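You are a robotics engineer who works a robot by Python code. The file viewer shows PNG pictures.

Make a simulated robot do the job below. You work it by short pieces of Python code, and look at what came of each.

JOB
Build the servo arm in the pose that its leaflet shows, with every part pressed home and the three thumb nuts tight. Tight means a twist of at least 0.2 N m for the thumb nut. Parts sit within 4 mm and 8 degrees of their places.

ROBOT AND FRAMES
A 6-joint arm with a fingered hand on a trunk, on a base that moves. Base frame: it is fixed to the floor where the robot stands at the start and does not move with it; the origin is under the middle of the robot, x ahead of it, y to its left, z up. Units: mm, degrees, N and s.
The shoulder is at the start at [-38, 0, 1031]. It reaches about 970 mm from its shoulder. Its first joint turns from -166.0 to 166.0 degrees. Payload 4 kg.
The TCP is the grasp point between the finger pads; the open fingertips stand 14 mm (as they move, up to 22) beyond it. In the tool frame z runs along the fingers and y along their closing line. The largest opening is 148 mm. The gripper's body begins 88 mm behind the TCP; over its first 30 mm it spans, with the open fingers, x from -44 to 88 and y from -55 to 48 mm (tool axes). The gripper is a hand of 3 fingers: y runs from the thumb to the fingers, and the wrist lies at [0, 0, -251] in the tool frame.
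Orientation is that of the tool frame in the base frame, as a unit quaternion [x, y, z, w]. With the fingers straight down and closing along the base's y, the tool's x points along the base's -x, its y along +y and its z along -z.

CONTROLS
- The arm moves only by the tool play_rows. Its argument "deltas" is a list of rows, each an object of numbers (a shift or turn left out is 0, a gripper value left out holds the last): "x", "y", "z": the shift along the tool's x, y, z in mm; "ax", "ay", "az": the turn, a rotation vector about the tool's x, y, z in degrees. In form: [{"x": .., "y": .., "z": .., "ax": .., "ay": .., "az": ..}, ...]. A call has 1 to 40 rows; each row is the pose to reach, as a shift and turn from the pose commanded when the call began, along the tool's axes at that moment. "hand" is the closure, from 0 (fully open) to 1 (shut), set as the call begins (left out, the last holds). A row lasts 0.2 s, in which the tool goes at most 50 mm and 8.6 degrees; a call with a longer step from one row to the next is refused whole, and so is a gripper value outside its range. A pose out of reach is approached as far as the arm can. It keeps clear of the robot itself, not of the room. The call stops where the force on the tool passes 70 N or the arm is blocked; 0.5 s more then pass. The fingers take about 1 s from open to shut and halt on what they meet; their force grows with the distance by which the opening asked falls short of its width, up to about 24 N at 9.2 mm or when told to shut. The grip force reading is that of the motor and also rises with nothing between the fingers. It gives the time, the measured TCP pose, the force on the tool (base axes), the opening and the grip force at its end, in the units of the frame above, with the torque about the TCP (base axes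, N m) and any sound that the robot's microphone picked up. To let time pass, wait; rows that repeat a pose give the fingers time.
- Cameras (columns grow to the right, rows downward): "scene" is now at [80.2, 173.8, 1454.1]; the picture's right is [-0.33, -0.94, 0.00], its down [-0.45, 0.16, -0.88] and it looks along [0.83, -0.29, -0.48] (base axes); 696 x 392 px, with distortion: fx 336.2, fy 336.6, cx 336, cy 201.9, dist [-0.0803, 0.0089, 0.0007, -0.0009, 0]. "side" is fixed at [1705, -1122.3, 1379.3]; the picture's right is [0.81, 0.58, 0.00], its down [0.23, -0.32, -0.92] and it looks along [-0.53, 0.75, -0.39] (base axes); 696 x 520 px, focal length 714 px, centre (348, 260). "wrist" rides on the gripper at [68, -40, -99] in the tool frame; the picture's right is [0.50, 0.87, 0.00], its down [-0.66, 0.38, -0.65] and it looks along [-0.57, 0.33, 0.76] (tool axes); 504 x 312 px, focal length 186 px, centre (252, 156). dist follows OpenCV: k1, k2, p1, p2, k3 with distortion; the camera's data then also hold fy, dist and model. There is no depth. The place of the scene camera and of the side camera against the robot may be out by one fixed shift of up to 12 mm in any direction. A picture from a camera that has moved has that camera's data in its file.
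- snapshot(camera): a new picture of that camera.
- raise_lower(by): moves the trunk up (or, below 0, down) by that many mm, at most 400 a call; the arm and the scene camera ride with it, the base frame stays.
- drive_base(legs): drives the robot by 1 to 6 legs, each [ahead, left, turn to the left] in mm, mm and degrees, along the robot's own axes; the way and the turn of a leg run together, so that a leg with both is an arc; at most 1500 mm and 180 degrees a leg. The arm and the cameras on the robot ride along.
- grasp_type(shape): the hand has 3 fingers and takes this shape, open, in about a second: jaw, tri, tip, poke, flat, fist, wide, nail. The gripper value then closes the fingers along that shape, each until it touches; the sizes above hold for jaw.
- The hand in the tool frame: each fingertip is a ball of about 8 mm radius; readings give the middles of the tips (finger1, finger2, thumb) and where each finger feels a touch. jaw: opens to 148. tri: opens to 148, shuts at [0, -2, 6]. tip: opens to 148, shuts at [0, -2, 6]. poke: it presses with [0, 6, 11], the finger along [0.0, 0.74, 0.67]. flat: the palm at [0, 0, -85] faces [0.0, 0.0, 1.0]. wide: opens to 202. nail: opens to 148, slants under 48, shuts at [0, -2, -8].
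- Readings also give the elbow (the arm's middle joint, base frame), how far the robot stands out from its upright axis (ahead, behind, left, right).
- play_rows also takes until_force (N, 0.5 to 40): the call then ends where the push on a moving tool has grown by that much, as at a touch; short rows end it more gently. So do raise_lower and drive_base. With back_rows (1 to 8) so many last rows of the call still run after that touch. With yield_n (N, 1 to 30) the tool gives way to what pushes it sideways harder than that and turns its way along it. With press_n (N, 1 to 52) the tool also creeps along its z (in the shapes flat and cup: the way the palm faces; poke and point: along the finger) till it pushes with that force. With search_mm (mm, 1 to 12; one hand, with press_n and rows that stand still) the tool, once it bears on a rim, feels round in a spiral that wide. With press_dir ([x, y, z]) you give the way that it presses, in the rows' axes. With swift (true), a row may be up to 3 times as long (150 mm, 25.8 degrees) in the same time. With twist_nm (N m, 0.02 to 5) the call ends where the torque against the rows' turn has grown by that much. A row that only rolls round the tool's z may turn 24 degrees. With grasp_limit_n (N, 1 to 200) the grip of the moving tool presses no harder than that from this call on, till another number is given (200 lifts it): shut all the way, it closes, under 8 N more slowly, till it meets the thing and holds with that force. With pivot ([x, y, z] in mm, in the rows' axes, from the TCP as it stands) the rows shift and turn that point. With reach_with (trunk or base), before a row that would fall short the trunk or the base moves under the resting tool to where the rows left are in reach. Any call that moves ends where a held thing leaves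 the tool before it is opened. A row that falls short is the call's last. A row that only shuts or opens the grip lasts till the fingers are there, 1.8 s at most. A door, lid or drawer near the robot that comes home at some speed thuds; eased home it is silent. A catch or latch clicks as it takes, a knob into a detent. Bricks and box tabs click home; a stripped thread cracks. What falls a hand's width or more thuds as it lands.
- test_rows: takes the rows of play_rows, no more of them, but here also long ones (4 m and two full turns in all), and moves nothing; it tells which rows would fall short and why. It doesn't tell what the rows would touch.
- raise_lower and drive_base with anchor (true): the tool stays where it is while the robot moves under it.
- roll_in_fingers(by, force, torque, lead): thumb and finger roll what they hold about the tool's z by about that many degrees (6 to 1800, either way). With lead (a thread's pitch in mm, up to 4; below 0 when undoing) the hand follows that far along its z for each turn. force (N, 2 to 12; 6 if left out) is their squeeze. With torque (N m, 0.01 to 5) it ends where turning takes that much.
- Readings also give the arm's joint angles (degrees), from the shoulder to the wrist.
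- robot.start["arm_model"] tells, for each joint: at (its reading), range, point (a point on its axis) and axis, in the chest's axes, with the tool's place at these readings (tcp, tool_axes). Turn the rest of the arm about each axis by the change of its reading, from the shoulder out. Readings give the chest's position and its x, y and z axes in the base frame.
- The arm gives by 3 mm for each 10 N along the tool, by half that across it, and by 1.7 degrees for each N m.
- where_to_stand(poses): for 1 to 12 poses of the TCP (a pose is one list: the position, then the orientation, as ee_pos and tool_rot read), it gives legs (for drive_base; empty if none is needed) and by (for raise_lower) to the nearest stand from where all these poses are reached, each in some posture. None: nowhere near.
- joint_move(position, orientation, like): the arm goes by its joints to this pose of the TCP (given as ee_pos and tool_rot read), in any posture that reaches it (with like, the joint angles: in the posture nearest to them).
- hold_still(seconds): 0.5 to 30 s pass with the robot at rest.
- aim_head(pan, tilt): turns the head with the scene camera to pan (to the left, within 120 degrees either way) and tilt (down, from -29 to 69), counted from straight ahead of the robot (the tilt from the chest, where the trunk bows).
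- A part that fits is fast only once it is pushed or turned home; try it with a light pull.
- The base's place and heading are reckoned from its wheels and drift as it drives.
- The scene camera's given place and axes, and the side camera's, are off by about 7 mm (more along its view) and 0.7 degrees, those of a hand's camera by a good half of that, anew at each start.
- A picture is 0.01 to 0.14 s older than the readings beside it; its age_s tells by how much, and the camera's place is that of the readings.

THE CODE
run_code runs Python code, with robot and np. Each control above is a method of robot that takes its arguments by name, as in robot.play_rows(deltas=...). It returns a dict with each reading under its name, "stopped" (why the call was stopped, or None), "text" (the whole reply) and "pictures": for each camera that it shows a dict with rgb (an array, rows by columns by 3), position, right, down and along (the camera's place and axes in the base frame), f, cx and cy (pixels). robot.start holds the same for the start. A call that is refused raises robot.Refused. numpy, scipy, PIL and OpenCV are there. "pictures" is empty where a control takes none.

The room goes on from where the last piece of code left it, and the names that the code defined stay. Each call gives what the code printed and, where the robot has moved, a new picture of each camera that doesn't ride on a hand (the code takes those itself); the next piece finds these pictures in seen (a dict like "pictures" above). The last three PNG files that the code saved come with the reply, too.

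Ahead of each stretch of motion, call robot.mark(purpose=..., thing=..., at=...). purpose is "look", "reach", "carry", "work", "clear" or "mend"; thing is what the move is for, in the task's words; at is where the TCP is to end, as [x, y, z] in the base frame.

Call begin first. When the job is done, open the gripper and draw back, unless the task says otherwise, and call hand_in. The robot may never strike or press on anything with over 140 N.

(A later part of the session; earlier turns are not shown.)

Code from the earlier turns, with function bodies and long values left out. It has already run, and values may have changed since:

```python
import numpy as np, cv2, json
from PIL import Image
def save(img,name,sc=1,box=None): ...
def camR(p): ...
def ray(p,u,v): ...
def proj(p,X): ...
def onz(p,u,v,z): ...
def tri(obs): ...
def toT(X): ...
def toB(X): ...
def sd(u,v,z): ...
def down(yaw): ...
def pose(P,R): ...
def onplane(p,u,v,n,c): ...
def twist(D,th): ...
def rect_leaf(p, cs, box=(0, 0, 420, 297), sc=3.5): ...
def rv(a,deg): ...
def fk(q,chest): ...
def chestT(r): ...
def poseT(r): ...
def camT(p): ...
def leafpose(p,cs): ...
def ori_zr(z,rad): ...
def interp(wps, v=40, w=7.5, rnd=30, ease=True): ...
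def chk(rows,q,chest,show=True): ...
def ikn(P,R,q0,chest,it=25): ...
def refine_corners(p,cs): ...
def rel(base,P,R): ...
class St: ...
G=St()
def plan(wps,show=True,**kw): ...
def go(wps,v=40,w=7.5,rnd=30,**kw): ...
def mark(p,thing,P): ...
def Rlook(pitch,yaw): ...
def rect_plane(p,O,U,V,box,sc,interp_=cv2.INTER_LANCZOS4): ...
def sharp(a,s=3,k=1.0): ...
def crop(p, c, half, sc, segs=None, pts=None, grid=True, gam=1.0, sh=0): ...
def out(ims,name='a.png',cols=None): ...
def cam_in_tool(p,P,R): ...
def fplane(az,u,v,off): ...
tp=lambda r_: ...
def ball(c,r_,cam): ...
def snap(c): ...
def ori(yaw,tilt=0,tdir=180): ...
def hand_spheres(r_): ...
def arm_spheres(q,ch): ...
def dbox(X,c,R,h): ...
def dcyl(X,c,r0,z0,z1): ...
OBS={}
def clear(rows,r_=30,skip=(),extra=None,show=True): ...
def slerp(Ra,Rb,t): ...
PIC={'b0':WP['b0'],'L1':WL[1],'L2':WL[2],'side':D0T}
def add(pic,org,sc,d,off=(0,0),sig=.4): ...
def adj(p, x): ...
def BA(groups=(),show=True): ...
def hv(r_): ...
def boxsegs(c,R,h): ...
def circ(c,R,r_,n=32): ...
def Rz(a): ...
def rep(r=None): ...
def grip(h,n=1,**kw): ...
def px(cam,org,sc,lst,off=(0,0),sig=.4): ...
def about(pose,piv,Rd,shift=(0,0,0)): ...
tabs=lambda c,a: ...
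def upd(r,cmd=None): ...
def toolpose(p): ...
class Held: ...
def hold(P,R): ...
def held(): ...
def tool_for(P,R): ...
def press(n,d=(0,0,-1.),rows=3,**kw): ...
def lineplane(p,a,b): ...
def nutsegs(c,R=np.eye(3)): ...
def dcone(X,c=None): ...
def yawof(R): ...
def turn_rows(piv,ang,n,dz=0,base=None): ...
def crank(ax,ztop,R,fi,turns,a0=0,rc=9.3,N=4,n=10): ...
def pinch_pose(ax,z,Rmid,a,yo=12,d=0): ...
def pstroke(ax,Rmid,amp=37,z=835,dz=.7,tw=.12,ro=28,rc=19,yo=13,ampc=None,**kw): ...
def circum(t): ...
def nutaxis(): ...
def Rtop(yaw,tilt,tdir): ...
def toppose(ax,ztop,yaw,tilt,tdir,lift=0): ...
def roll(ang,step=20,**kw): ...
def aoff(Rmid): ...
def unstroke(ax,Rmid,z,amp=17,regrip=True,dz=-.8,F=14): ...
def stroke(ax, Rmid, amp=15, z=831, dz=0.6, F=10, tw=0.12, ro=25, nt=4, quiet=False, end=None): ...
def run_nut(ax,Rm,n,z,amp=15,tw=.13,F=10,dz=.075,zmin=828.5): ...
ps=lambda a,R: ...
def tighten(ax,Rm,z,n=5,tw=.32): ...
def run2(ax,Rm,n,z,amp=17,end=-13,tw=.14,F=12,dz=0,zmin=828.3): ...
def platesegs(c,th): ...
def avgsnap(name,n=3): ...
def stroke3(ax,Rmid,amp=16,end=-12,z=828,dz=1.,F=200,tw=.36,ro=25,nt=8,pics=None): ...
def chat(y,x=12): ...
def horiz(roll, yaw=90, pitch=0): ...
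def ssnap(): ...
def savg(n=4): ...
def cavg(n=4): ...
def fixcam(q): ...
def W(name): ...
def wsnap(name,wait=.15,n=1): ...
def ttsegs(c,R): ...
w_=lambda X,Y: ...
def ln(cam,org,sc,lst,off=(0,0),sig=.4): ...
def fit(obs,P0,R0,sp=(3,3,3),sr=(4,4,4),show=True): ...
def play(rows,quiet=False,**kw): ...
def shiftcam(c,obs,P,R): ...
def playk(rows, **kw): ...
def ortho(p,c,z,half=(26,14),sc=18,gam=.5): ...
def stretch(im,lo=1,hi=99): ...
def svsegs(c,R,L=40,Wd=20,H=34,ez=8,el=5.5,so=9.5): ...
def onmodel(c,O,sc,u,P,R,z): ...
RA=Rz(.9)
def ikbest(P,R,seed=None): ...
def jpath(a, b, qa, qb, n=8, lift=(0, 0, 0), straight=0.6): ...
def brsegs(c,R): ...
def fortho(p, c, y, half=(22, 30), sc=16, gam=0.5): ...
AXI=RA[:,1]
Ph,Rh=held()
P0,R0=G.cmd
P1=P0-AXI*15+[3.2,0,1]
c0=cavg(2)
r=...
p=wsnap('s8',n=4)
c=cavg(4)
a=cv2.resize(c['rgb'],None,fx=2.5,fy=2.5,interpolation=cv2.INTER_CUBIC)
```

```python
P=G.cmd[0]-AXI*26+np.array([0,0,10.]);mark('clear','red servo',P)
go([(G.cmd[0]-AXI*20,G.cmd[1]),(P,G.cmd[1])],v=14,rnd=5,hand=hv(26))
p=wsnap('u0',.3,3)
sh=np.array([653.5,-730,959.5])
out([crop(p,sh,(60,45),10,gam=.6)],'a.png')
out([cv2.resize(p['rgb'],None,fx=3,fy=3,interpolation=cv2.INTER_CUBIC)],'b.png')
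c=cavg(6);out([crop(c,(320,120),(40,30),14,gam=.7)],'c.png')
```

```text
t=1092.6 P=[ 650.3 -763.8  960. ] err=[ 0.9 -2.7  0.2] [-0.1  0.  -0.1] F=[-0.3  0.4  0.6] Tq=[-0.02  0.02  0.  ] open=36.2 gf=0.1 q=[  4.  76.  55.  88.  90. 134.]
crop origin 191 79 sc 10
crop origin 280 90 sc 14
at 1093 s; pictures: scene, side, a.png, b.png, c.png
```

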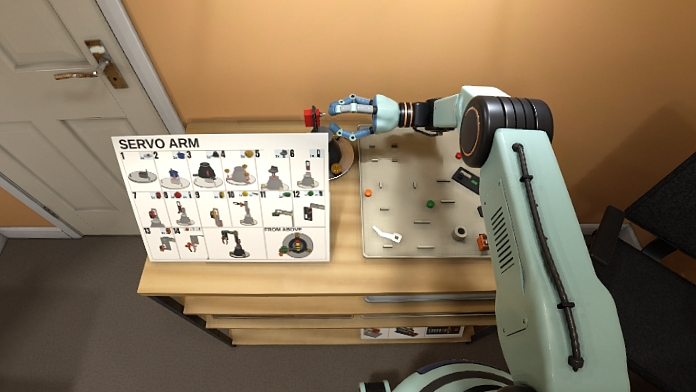

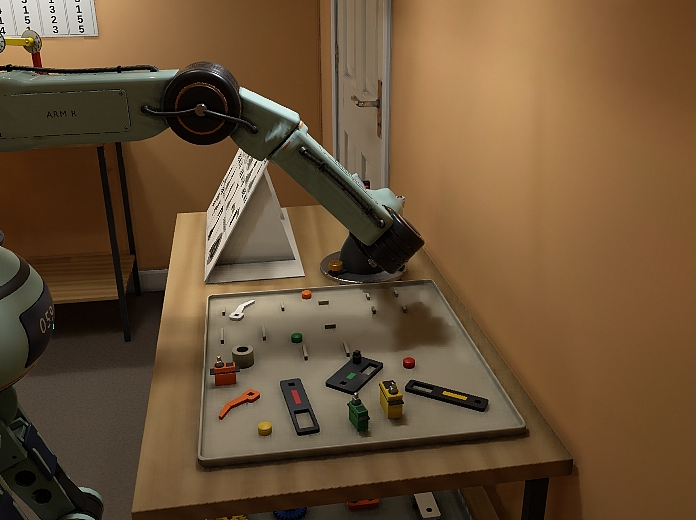

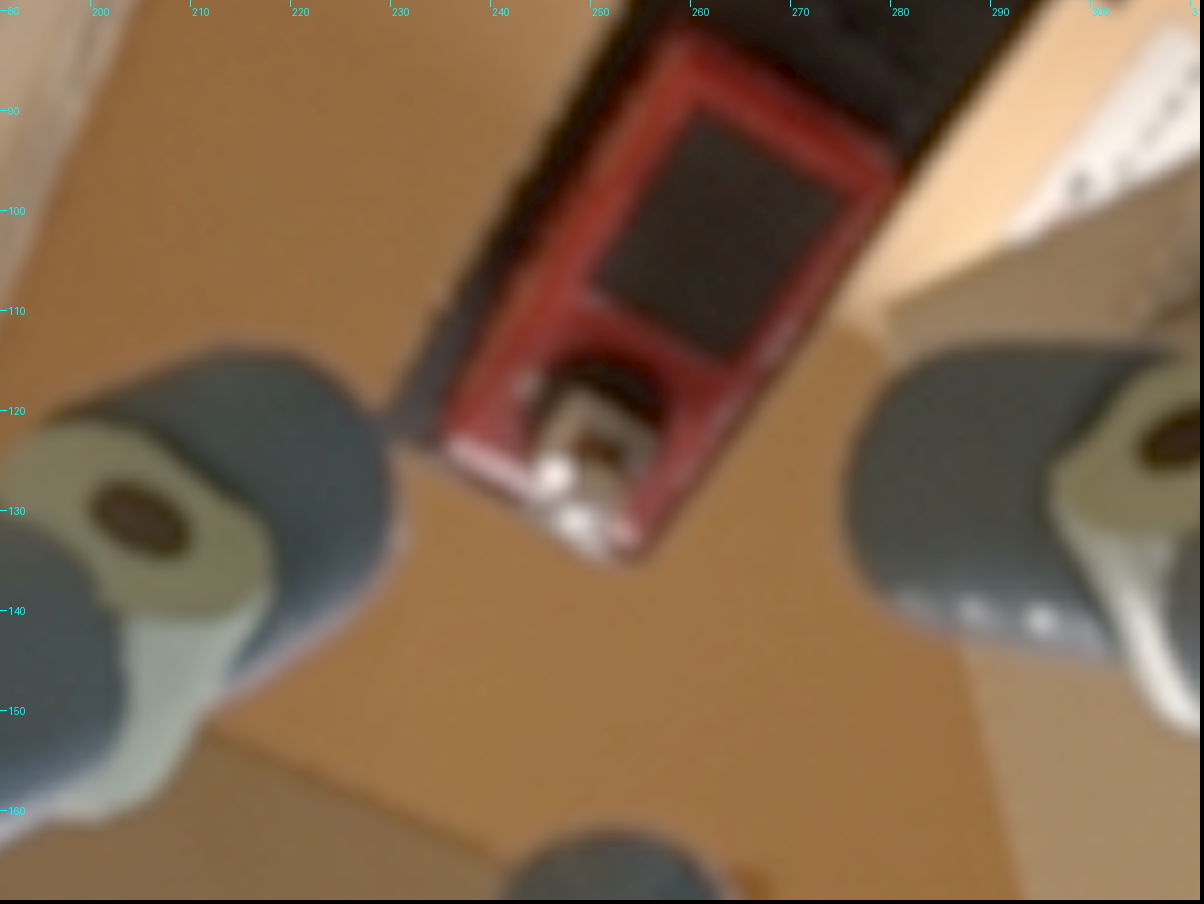

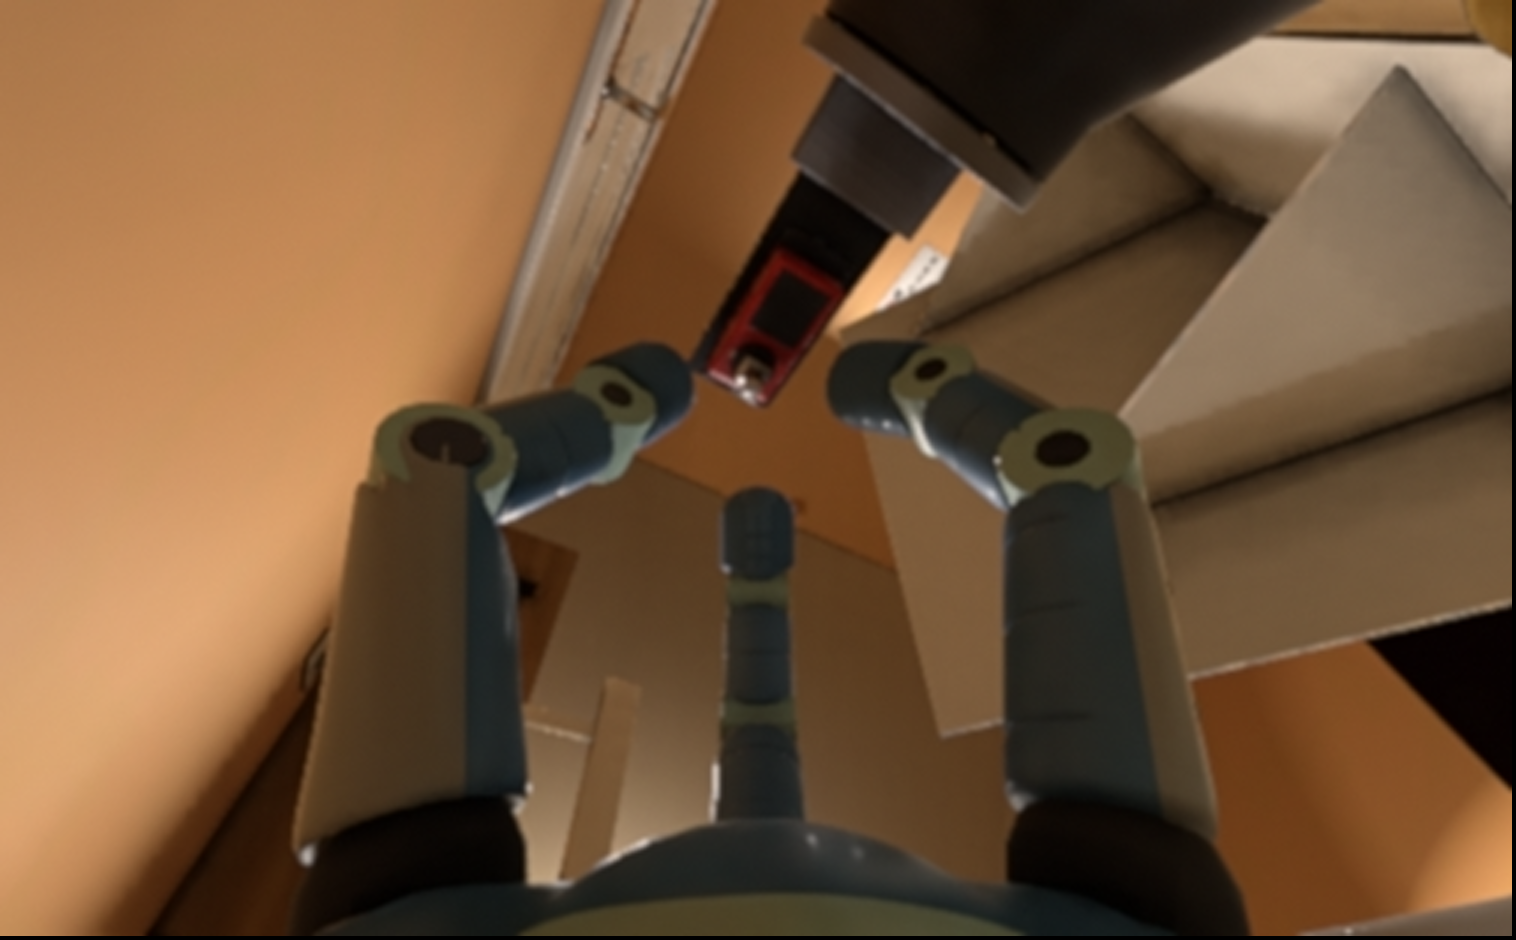

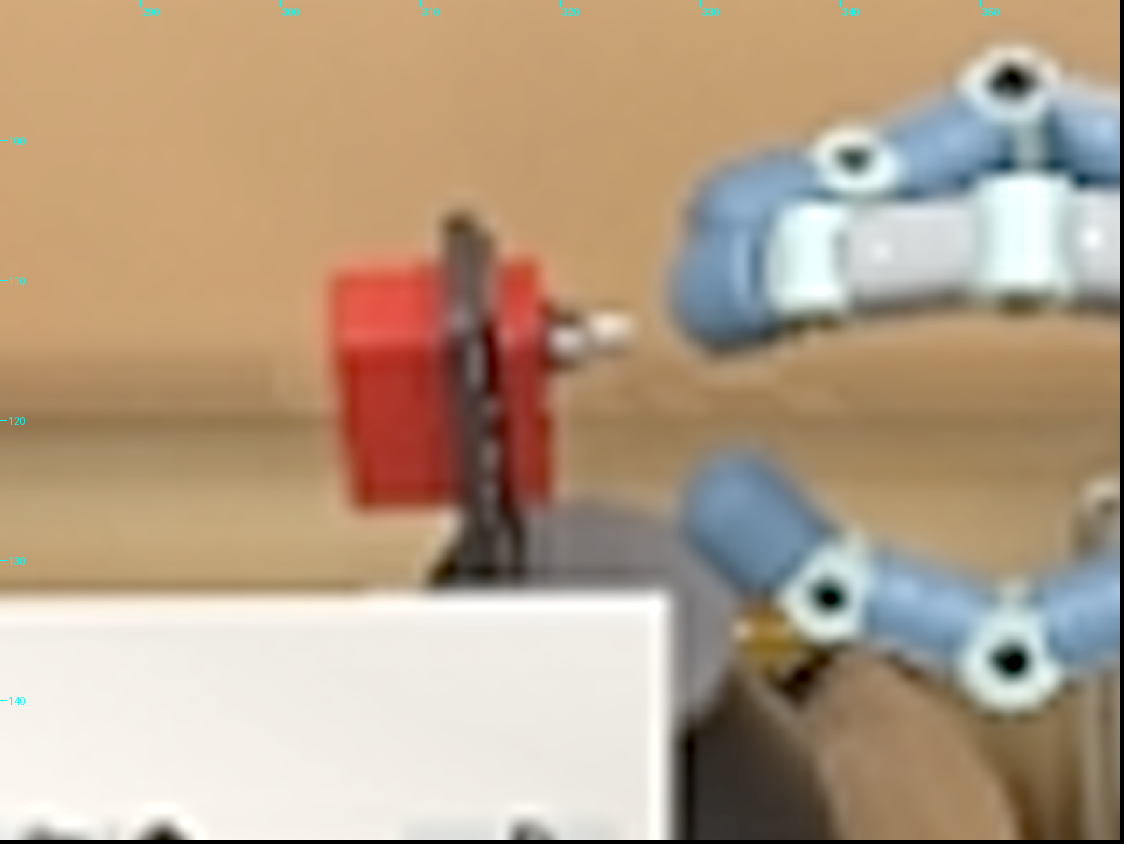

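```python
p=wsnap('u0',.1,6)
ims=[fortho(p,(653.5,952),y,(18,26),16) for y in (-722,-732,-738)]
out(ims,'a.png')
s=savg(6)
out([crop(s,(345,390),(150,60),6,gam=.6)],'b.png')
out([ortho(s,(475,-1191),809.8,(40,75),7),ortho(s,(682,-1204),809.8,(70,70),7)],'c.png')
```

```text
crop origin 195 330 sc 6
at 1093 s; pictures: a.png, b.png, c.png
```

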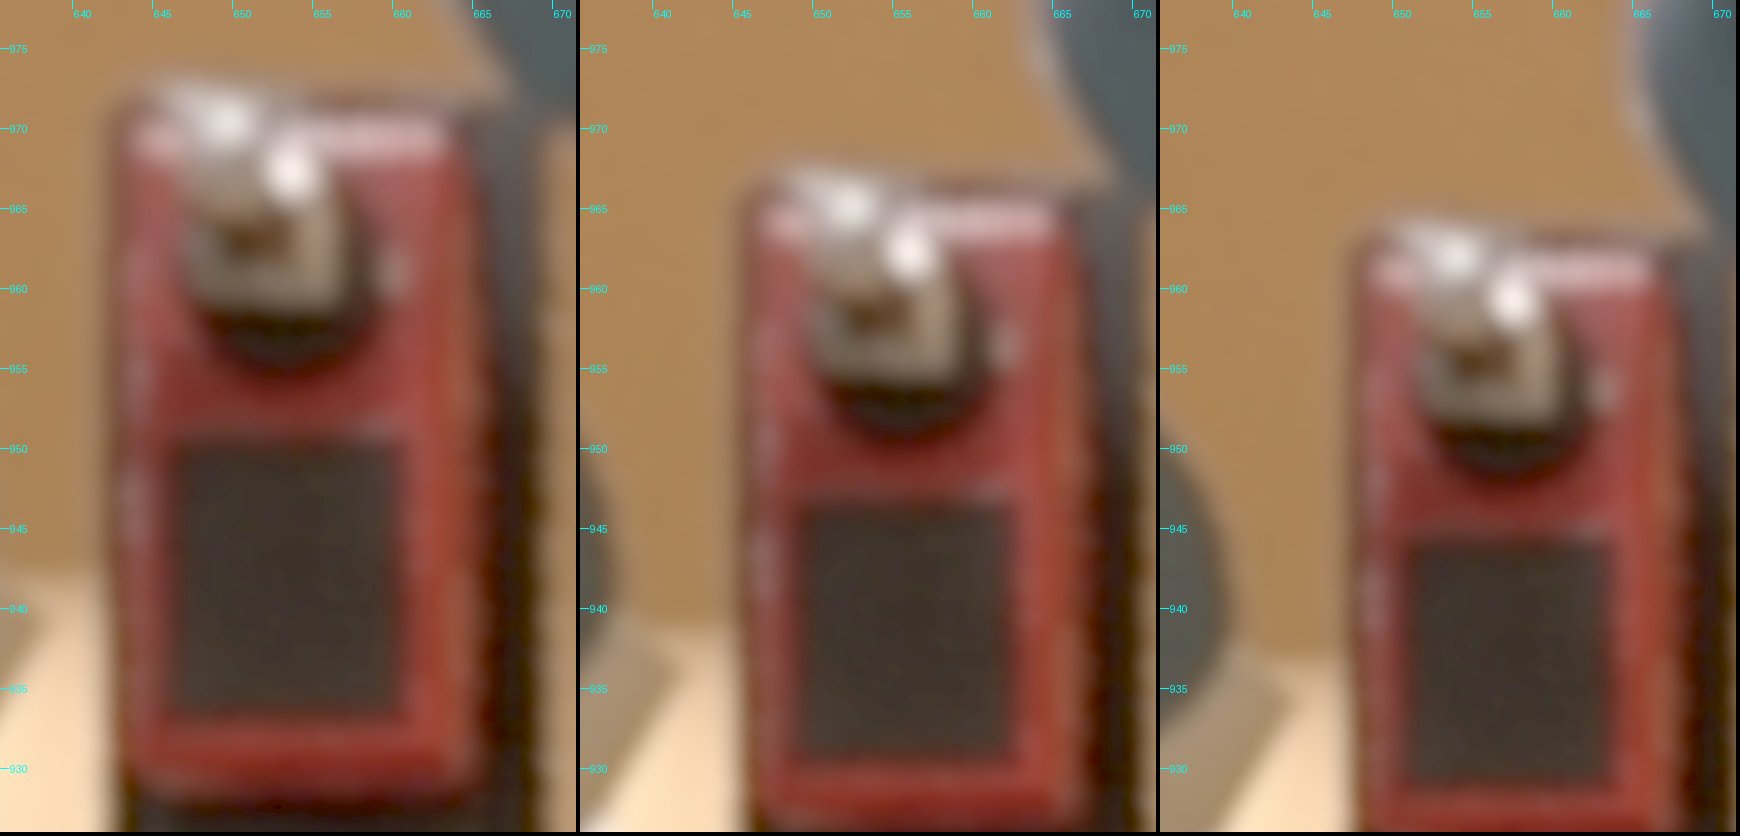

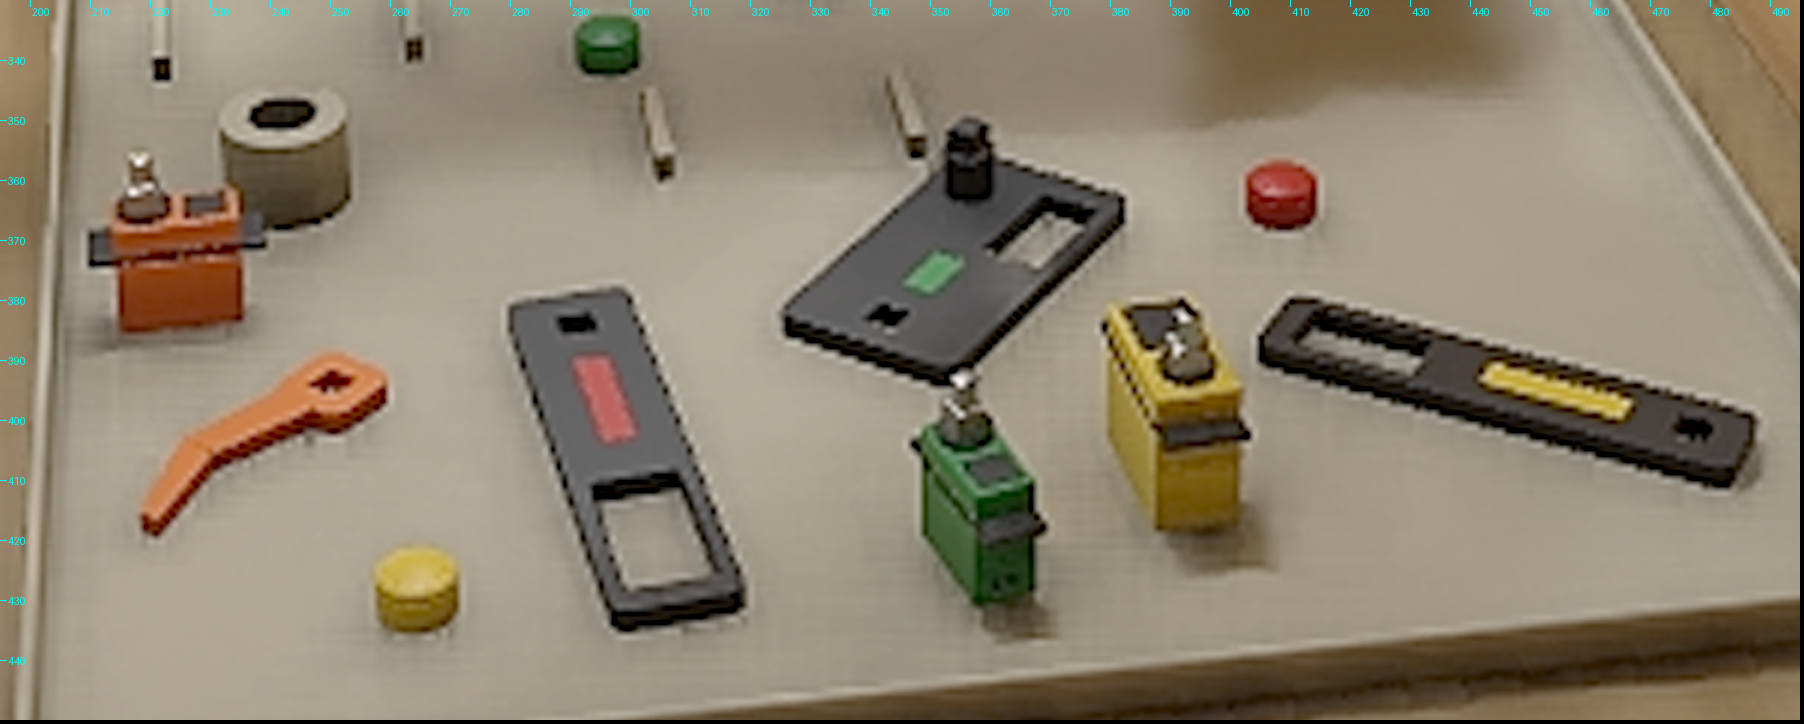

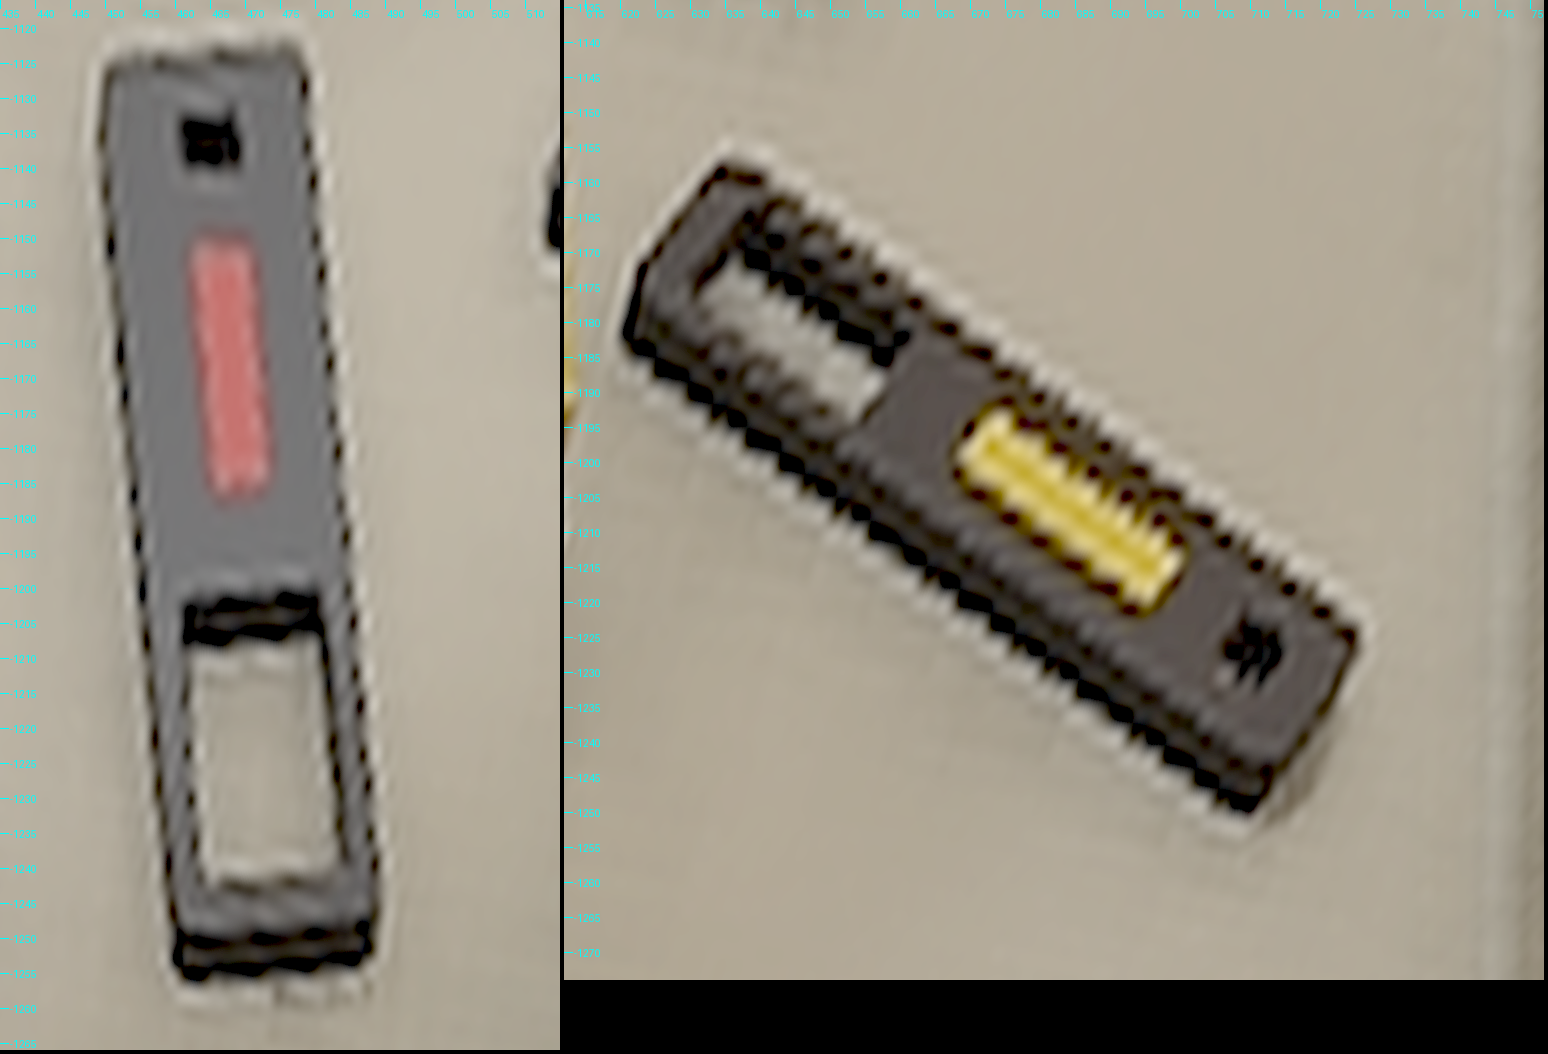

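```python
OBS['br']=lambda X:dbox(X,np.array([653.5,-713,945.]),RA,np.array([14,25,31.]))
TRAY={'ysv':((597,-1224),24,855),'gsv':((548,-1247),22,850),'osv':((375,-1114),22,850),'stand':((400,-1059),17,840),'peg':((590,-1098),8,832)}
for k,(c_,r_,z_) in TRAY.items(): OBS[k]=(lambda c_,r_,z_:(lambda X:dcyl(X,np.array(c_,float),r_,800,z_)))(c_,r_,z_)
Ph=np.array([465.5,-1141.3,880]);Rh=down(-85.2)
qb=ikbest(Ph,Rh);print(qb.round())
a=(G.cmd[0]-AXI*25,G.cmd[1]);qa=ikbest(*a)
wps=[a]+jpath(a,(Ph,Rh),qa,qb,lift=(0,0,10))
rows,e=plan(wps,v=45,w=8.2);clear(rows,30)
```

```text
[ 20.  40.   0. 104.   3.  31.  62.]
n 18 maxerr 0.01 qmin [ 6. 40. 55.  3. 31. 62.] qmax [ 20.  76. 104.  86.  92. 134.] end [ 20.  40. 104.   3.  31.  62.] maxstep [2. 4. 5. 6. 4. 5.]
n 18 maxerr 0.01 qmin [ 6. 40. 55.  3. 31. 62.] qmax [ 20.  76. 104.  86.  92. 134.] end [ 20.  40. 104.   3.  31.  62.] maxstep [2. 4. 5. 6. 4. 5.]
{'cone': (47.6, 0, 9), 'tt': (25.9, 0, 9), 'br': (32.2, 0, 20), 'osv': (52.5, 16, 20)}
at 1093 s; pictures: none, as the robot has not moved
```

```python
mark('reach','red link',[465.5,-1141.3,820])
play(rows,hand=hv(40))
r=robot.grasp_type(shape='nail');upd(r);print(r['text'])
p=wsnap('v0',.2,4)
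out([cv2.resize(p['rgb'],None,fx=3,fy=3,interpolation=cv2.INTER_CUBIC)],'a.png')
out([ortho(p,(470,-1185),809.8,(35,75),10)],'b.png')
```

```text
t=1096.6 P=[  466.4 -1140.5   878.8] err=[ 0.9  0.8 -1.2] [ 0.1 -0.3 -0. ] F=[ 0.8  0.6 -0.5] Tq=[-0.02 -0.01  0.01] open=63.4 gf=0.1 q=[ 20.  40. 105.   4.  31.  61.]
time_s: 1097.5
ee_pos: [1138.4, -470.4, 878.8]
tool_rot: [0.906, 0.422, 0.002, -0.002]
wrist_force: [0.4, 0.5, 0.4]
torque: [-0.01, 0.03, -0.01]
opening: 139.6
grip_force: 0.1
shape: nail
fingertips: [[70.4, 40.2, 5.7], [-69.8, 40.7, 6.2], [-1.0, -80.7, 6.4]]
joint angles: [20.0, 40.0, 0.0, 104.6, 3.5, 31.2, 61.7]
elbow: [944.5, -554.3, 1405.1]
trunk travel left (down, up): [-311.0, 6.0]
robot x, y, heading: [687.9, -673.1, 44.7]
stands out: [551.0, 260.0, 335.0, 260.0]
chest position: [661.3, -699.4, 1166.3]
chest axes: [[0.71, 0.6997, -0.0794], [-0.7019, 0.7123, 0.0], [0.0566, 0.0558, 0.9968]]
head pan, tilt: [-0.1, 58.0]
stops so far: 2
at 1098 s; pictures: scene, side, a.png, b.png
```

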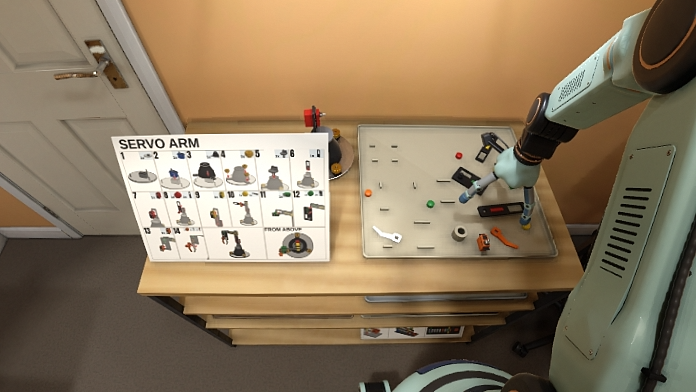

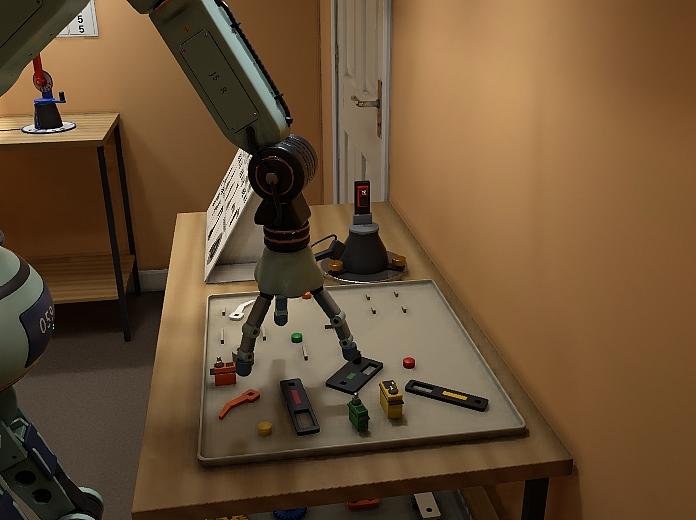

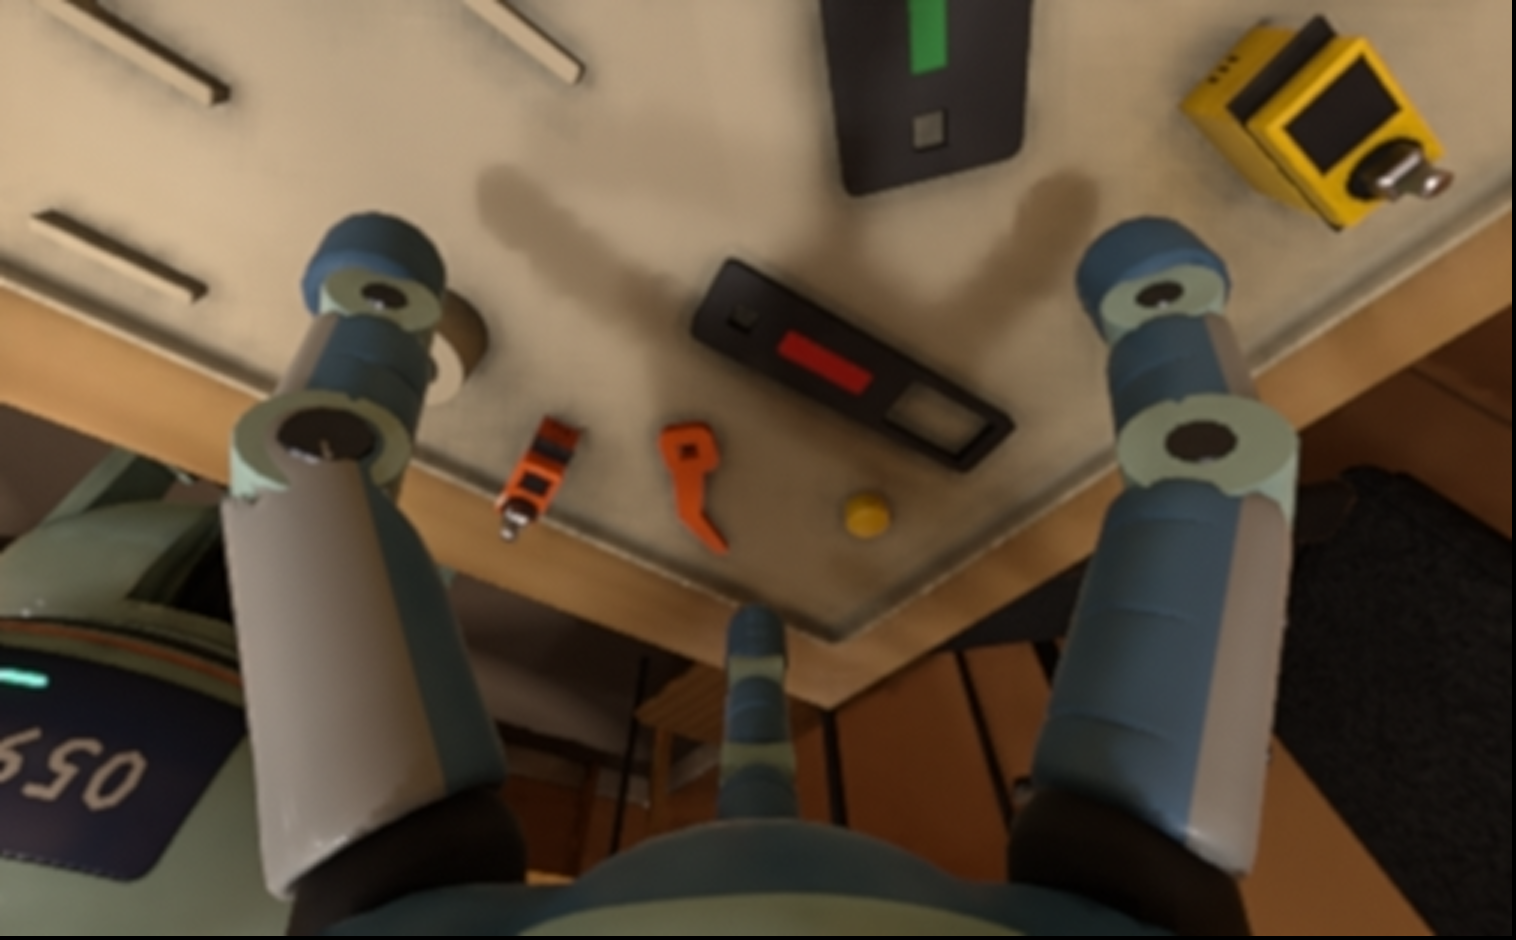

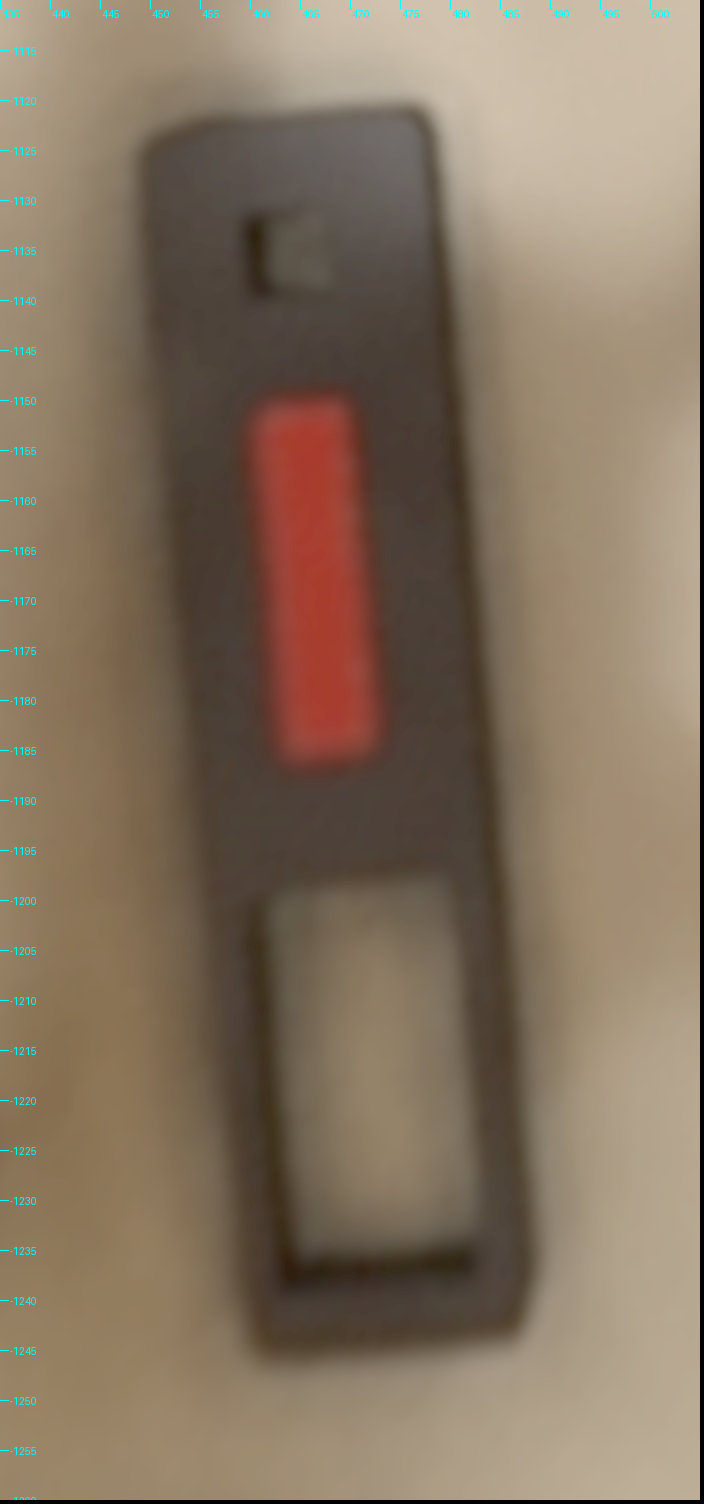

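```python
Rg=down(-85.0);Pg=np.array([464.0,-1138.7,820])
mark('reach','red link',Pg)
r=go([(Pg+[0,0,14],Rg)],v=10,hand=1-46/148)
print(r['fingertips'])
p=wsnap('v1',.3,4);s=savg(4)
out([crop(p,(252,150),(110,70),8,gam=.6)],'a.png')
out([crop(s,Pg,(45,40),12,gam=.6)],'b.png')
```

```text
t=1099.3 P=[  462.8 -1138.5   834.3] err=[-1.2  0.2  0.3] [0.3 0.  0.3] F=[1.3 0.1 0.5] Tq=[-0.04 -0.05  0.  ] open=57.0 gf=2.9 q=[ 20.  45. 104.   4.  26.  61.]
[[29.1, 16.0, -5.9], [-28.0, 16.2, -6.2], [-0.5, -39.6, 2.2]]
crop origin 142 80 sc 8
crop origin 245 339 sc 12
at 1100 s; pictures: scene, side, a.png, b.png
```

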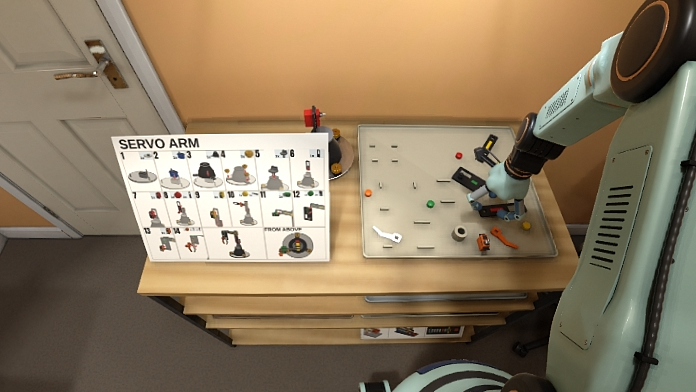

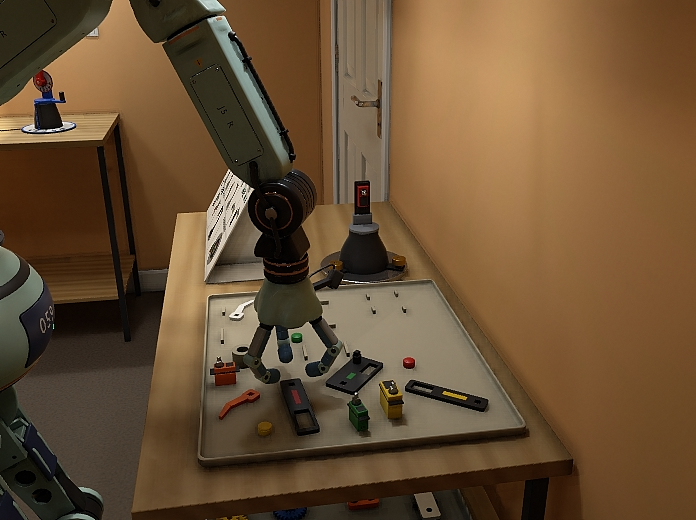

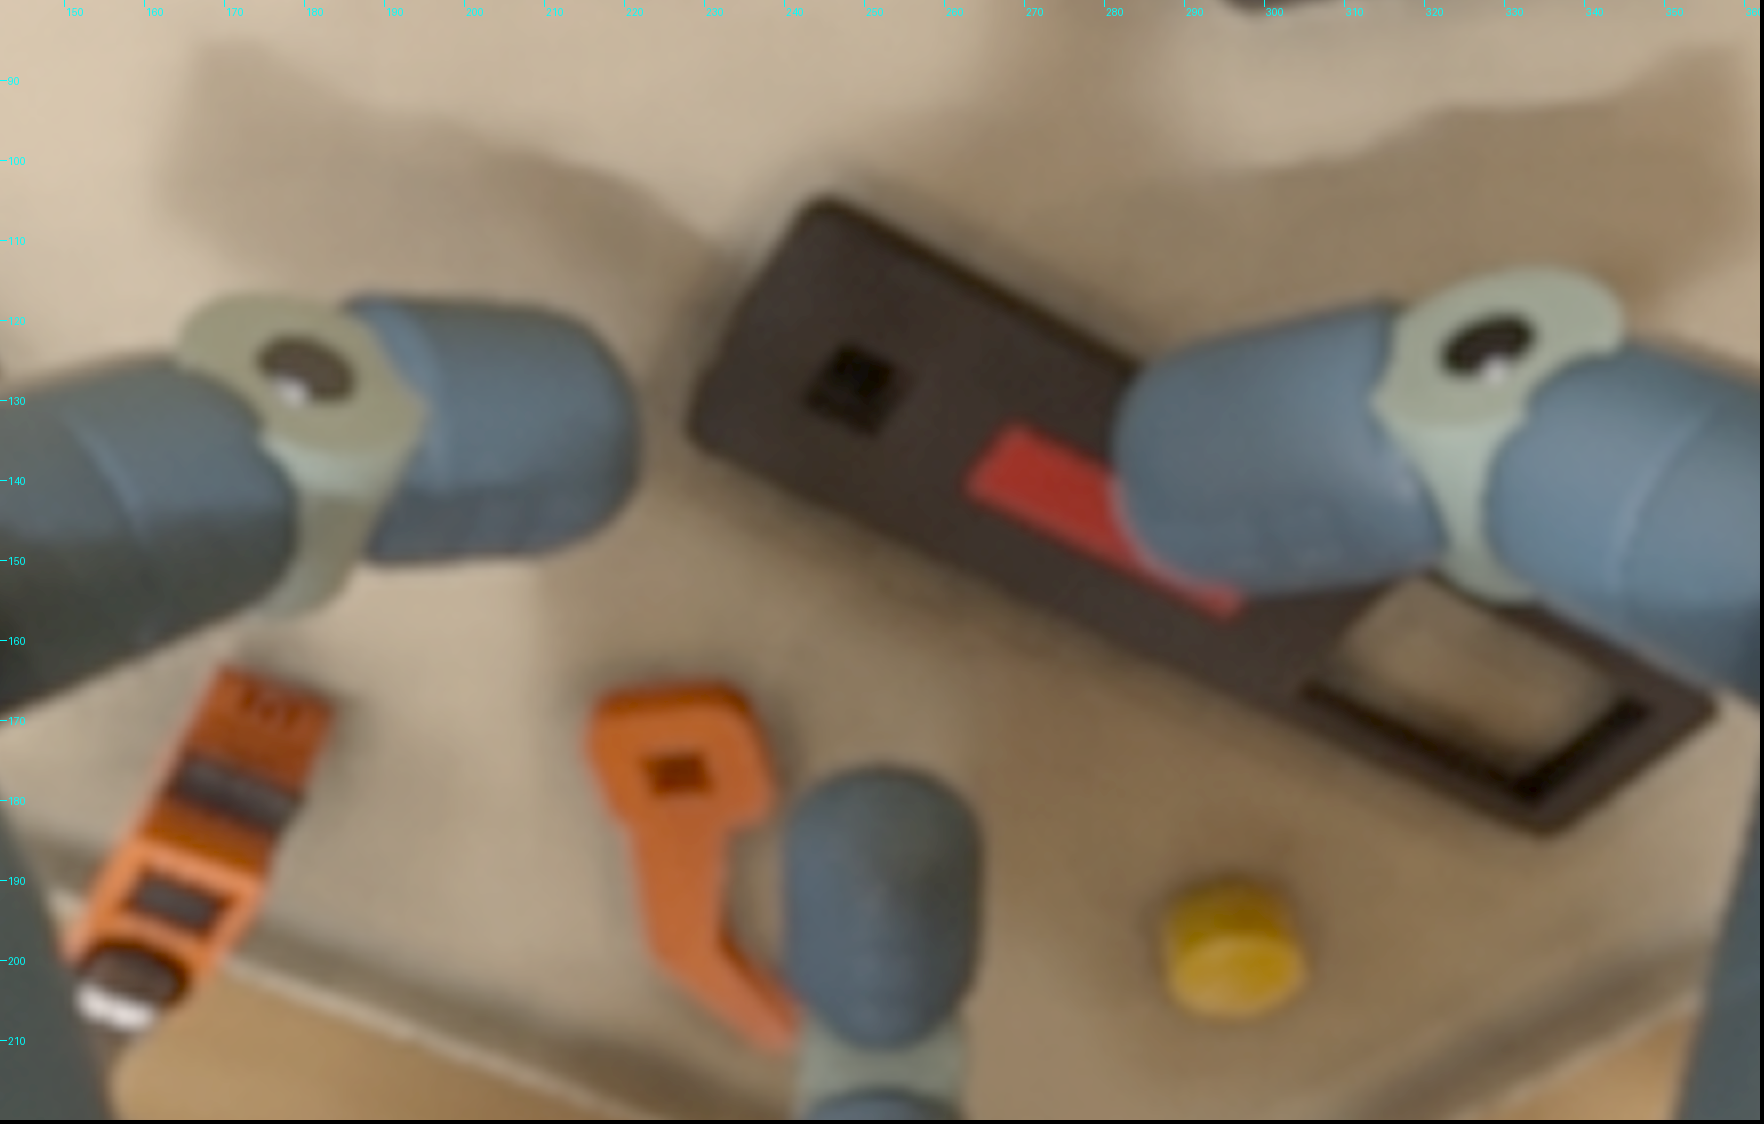

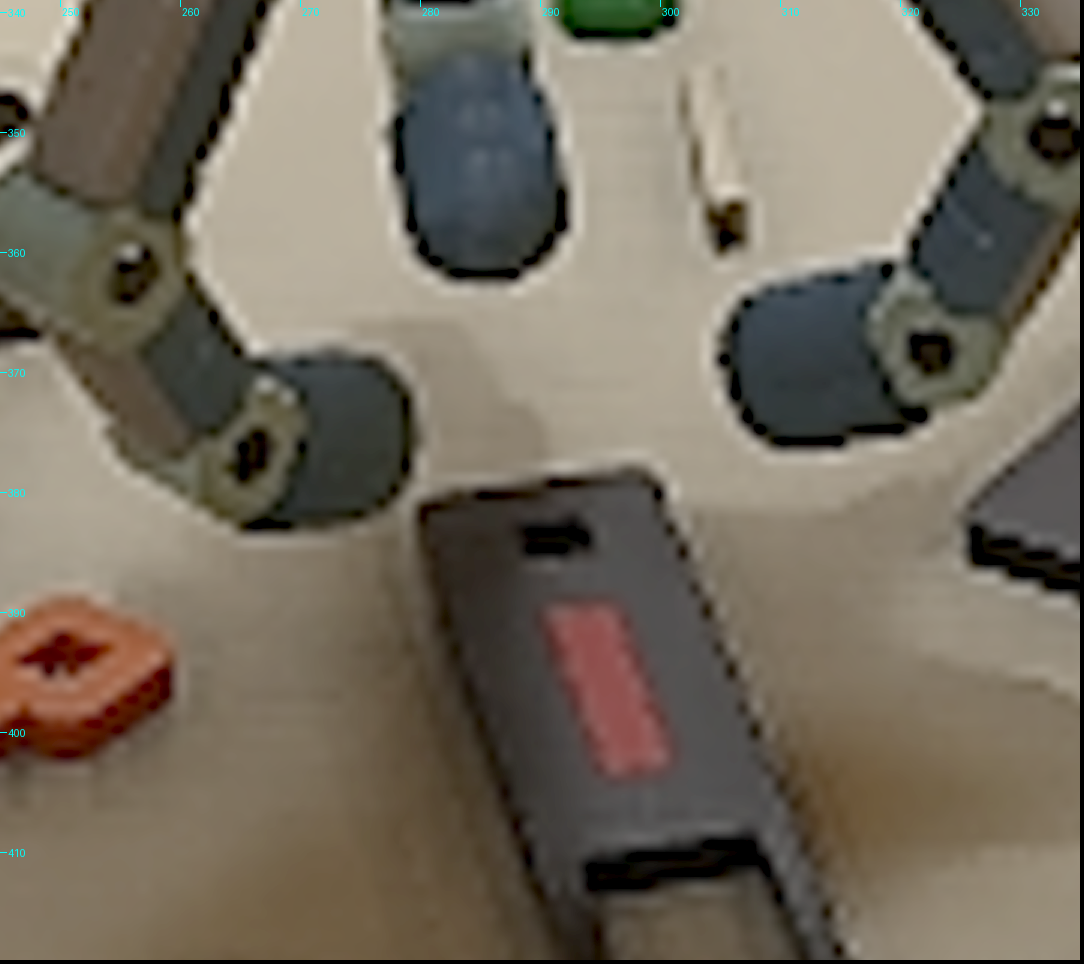

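```python
r=robot.hold_still(seconds=.5);upd(r);print(r['fingertips'],r['opening'],r['grip_force'],G.P,G.F)
print(robot.start.keys())
s=savg(6)
out([crop(s,Pg+[0,0,10],(45,30),18,gam=.6)],'b.png')
```

```text
[[23.1, 13.4, -10.4], [-22.9, 12.7, -9.8], [-0.2, -28.6, -7.7]] 41.1 0.2 [  462.79 -1138.69   834.4 ] [-0.07  0.21 -0.3 ]
dict_keys(['stopped', 'text', 'time_s', 'ee_pos', 'tool_rot', 'wrist_force', 'torque', 'opening', 'grip_force', 'shape', 'fingertips', 'joint angles', 'elbow', 'trunk travel left (down, up)', 'robot x, y, heading', 'stands out', 'chest position', 'chest axes', 'head pan, tilt', 'pictures', 'arm_model'])
crop origin 245 343 sc 18
at 1100 s; pictures: scene, side, b.png
```

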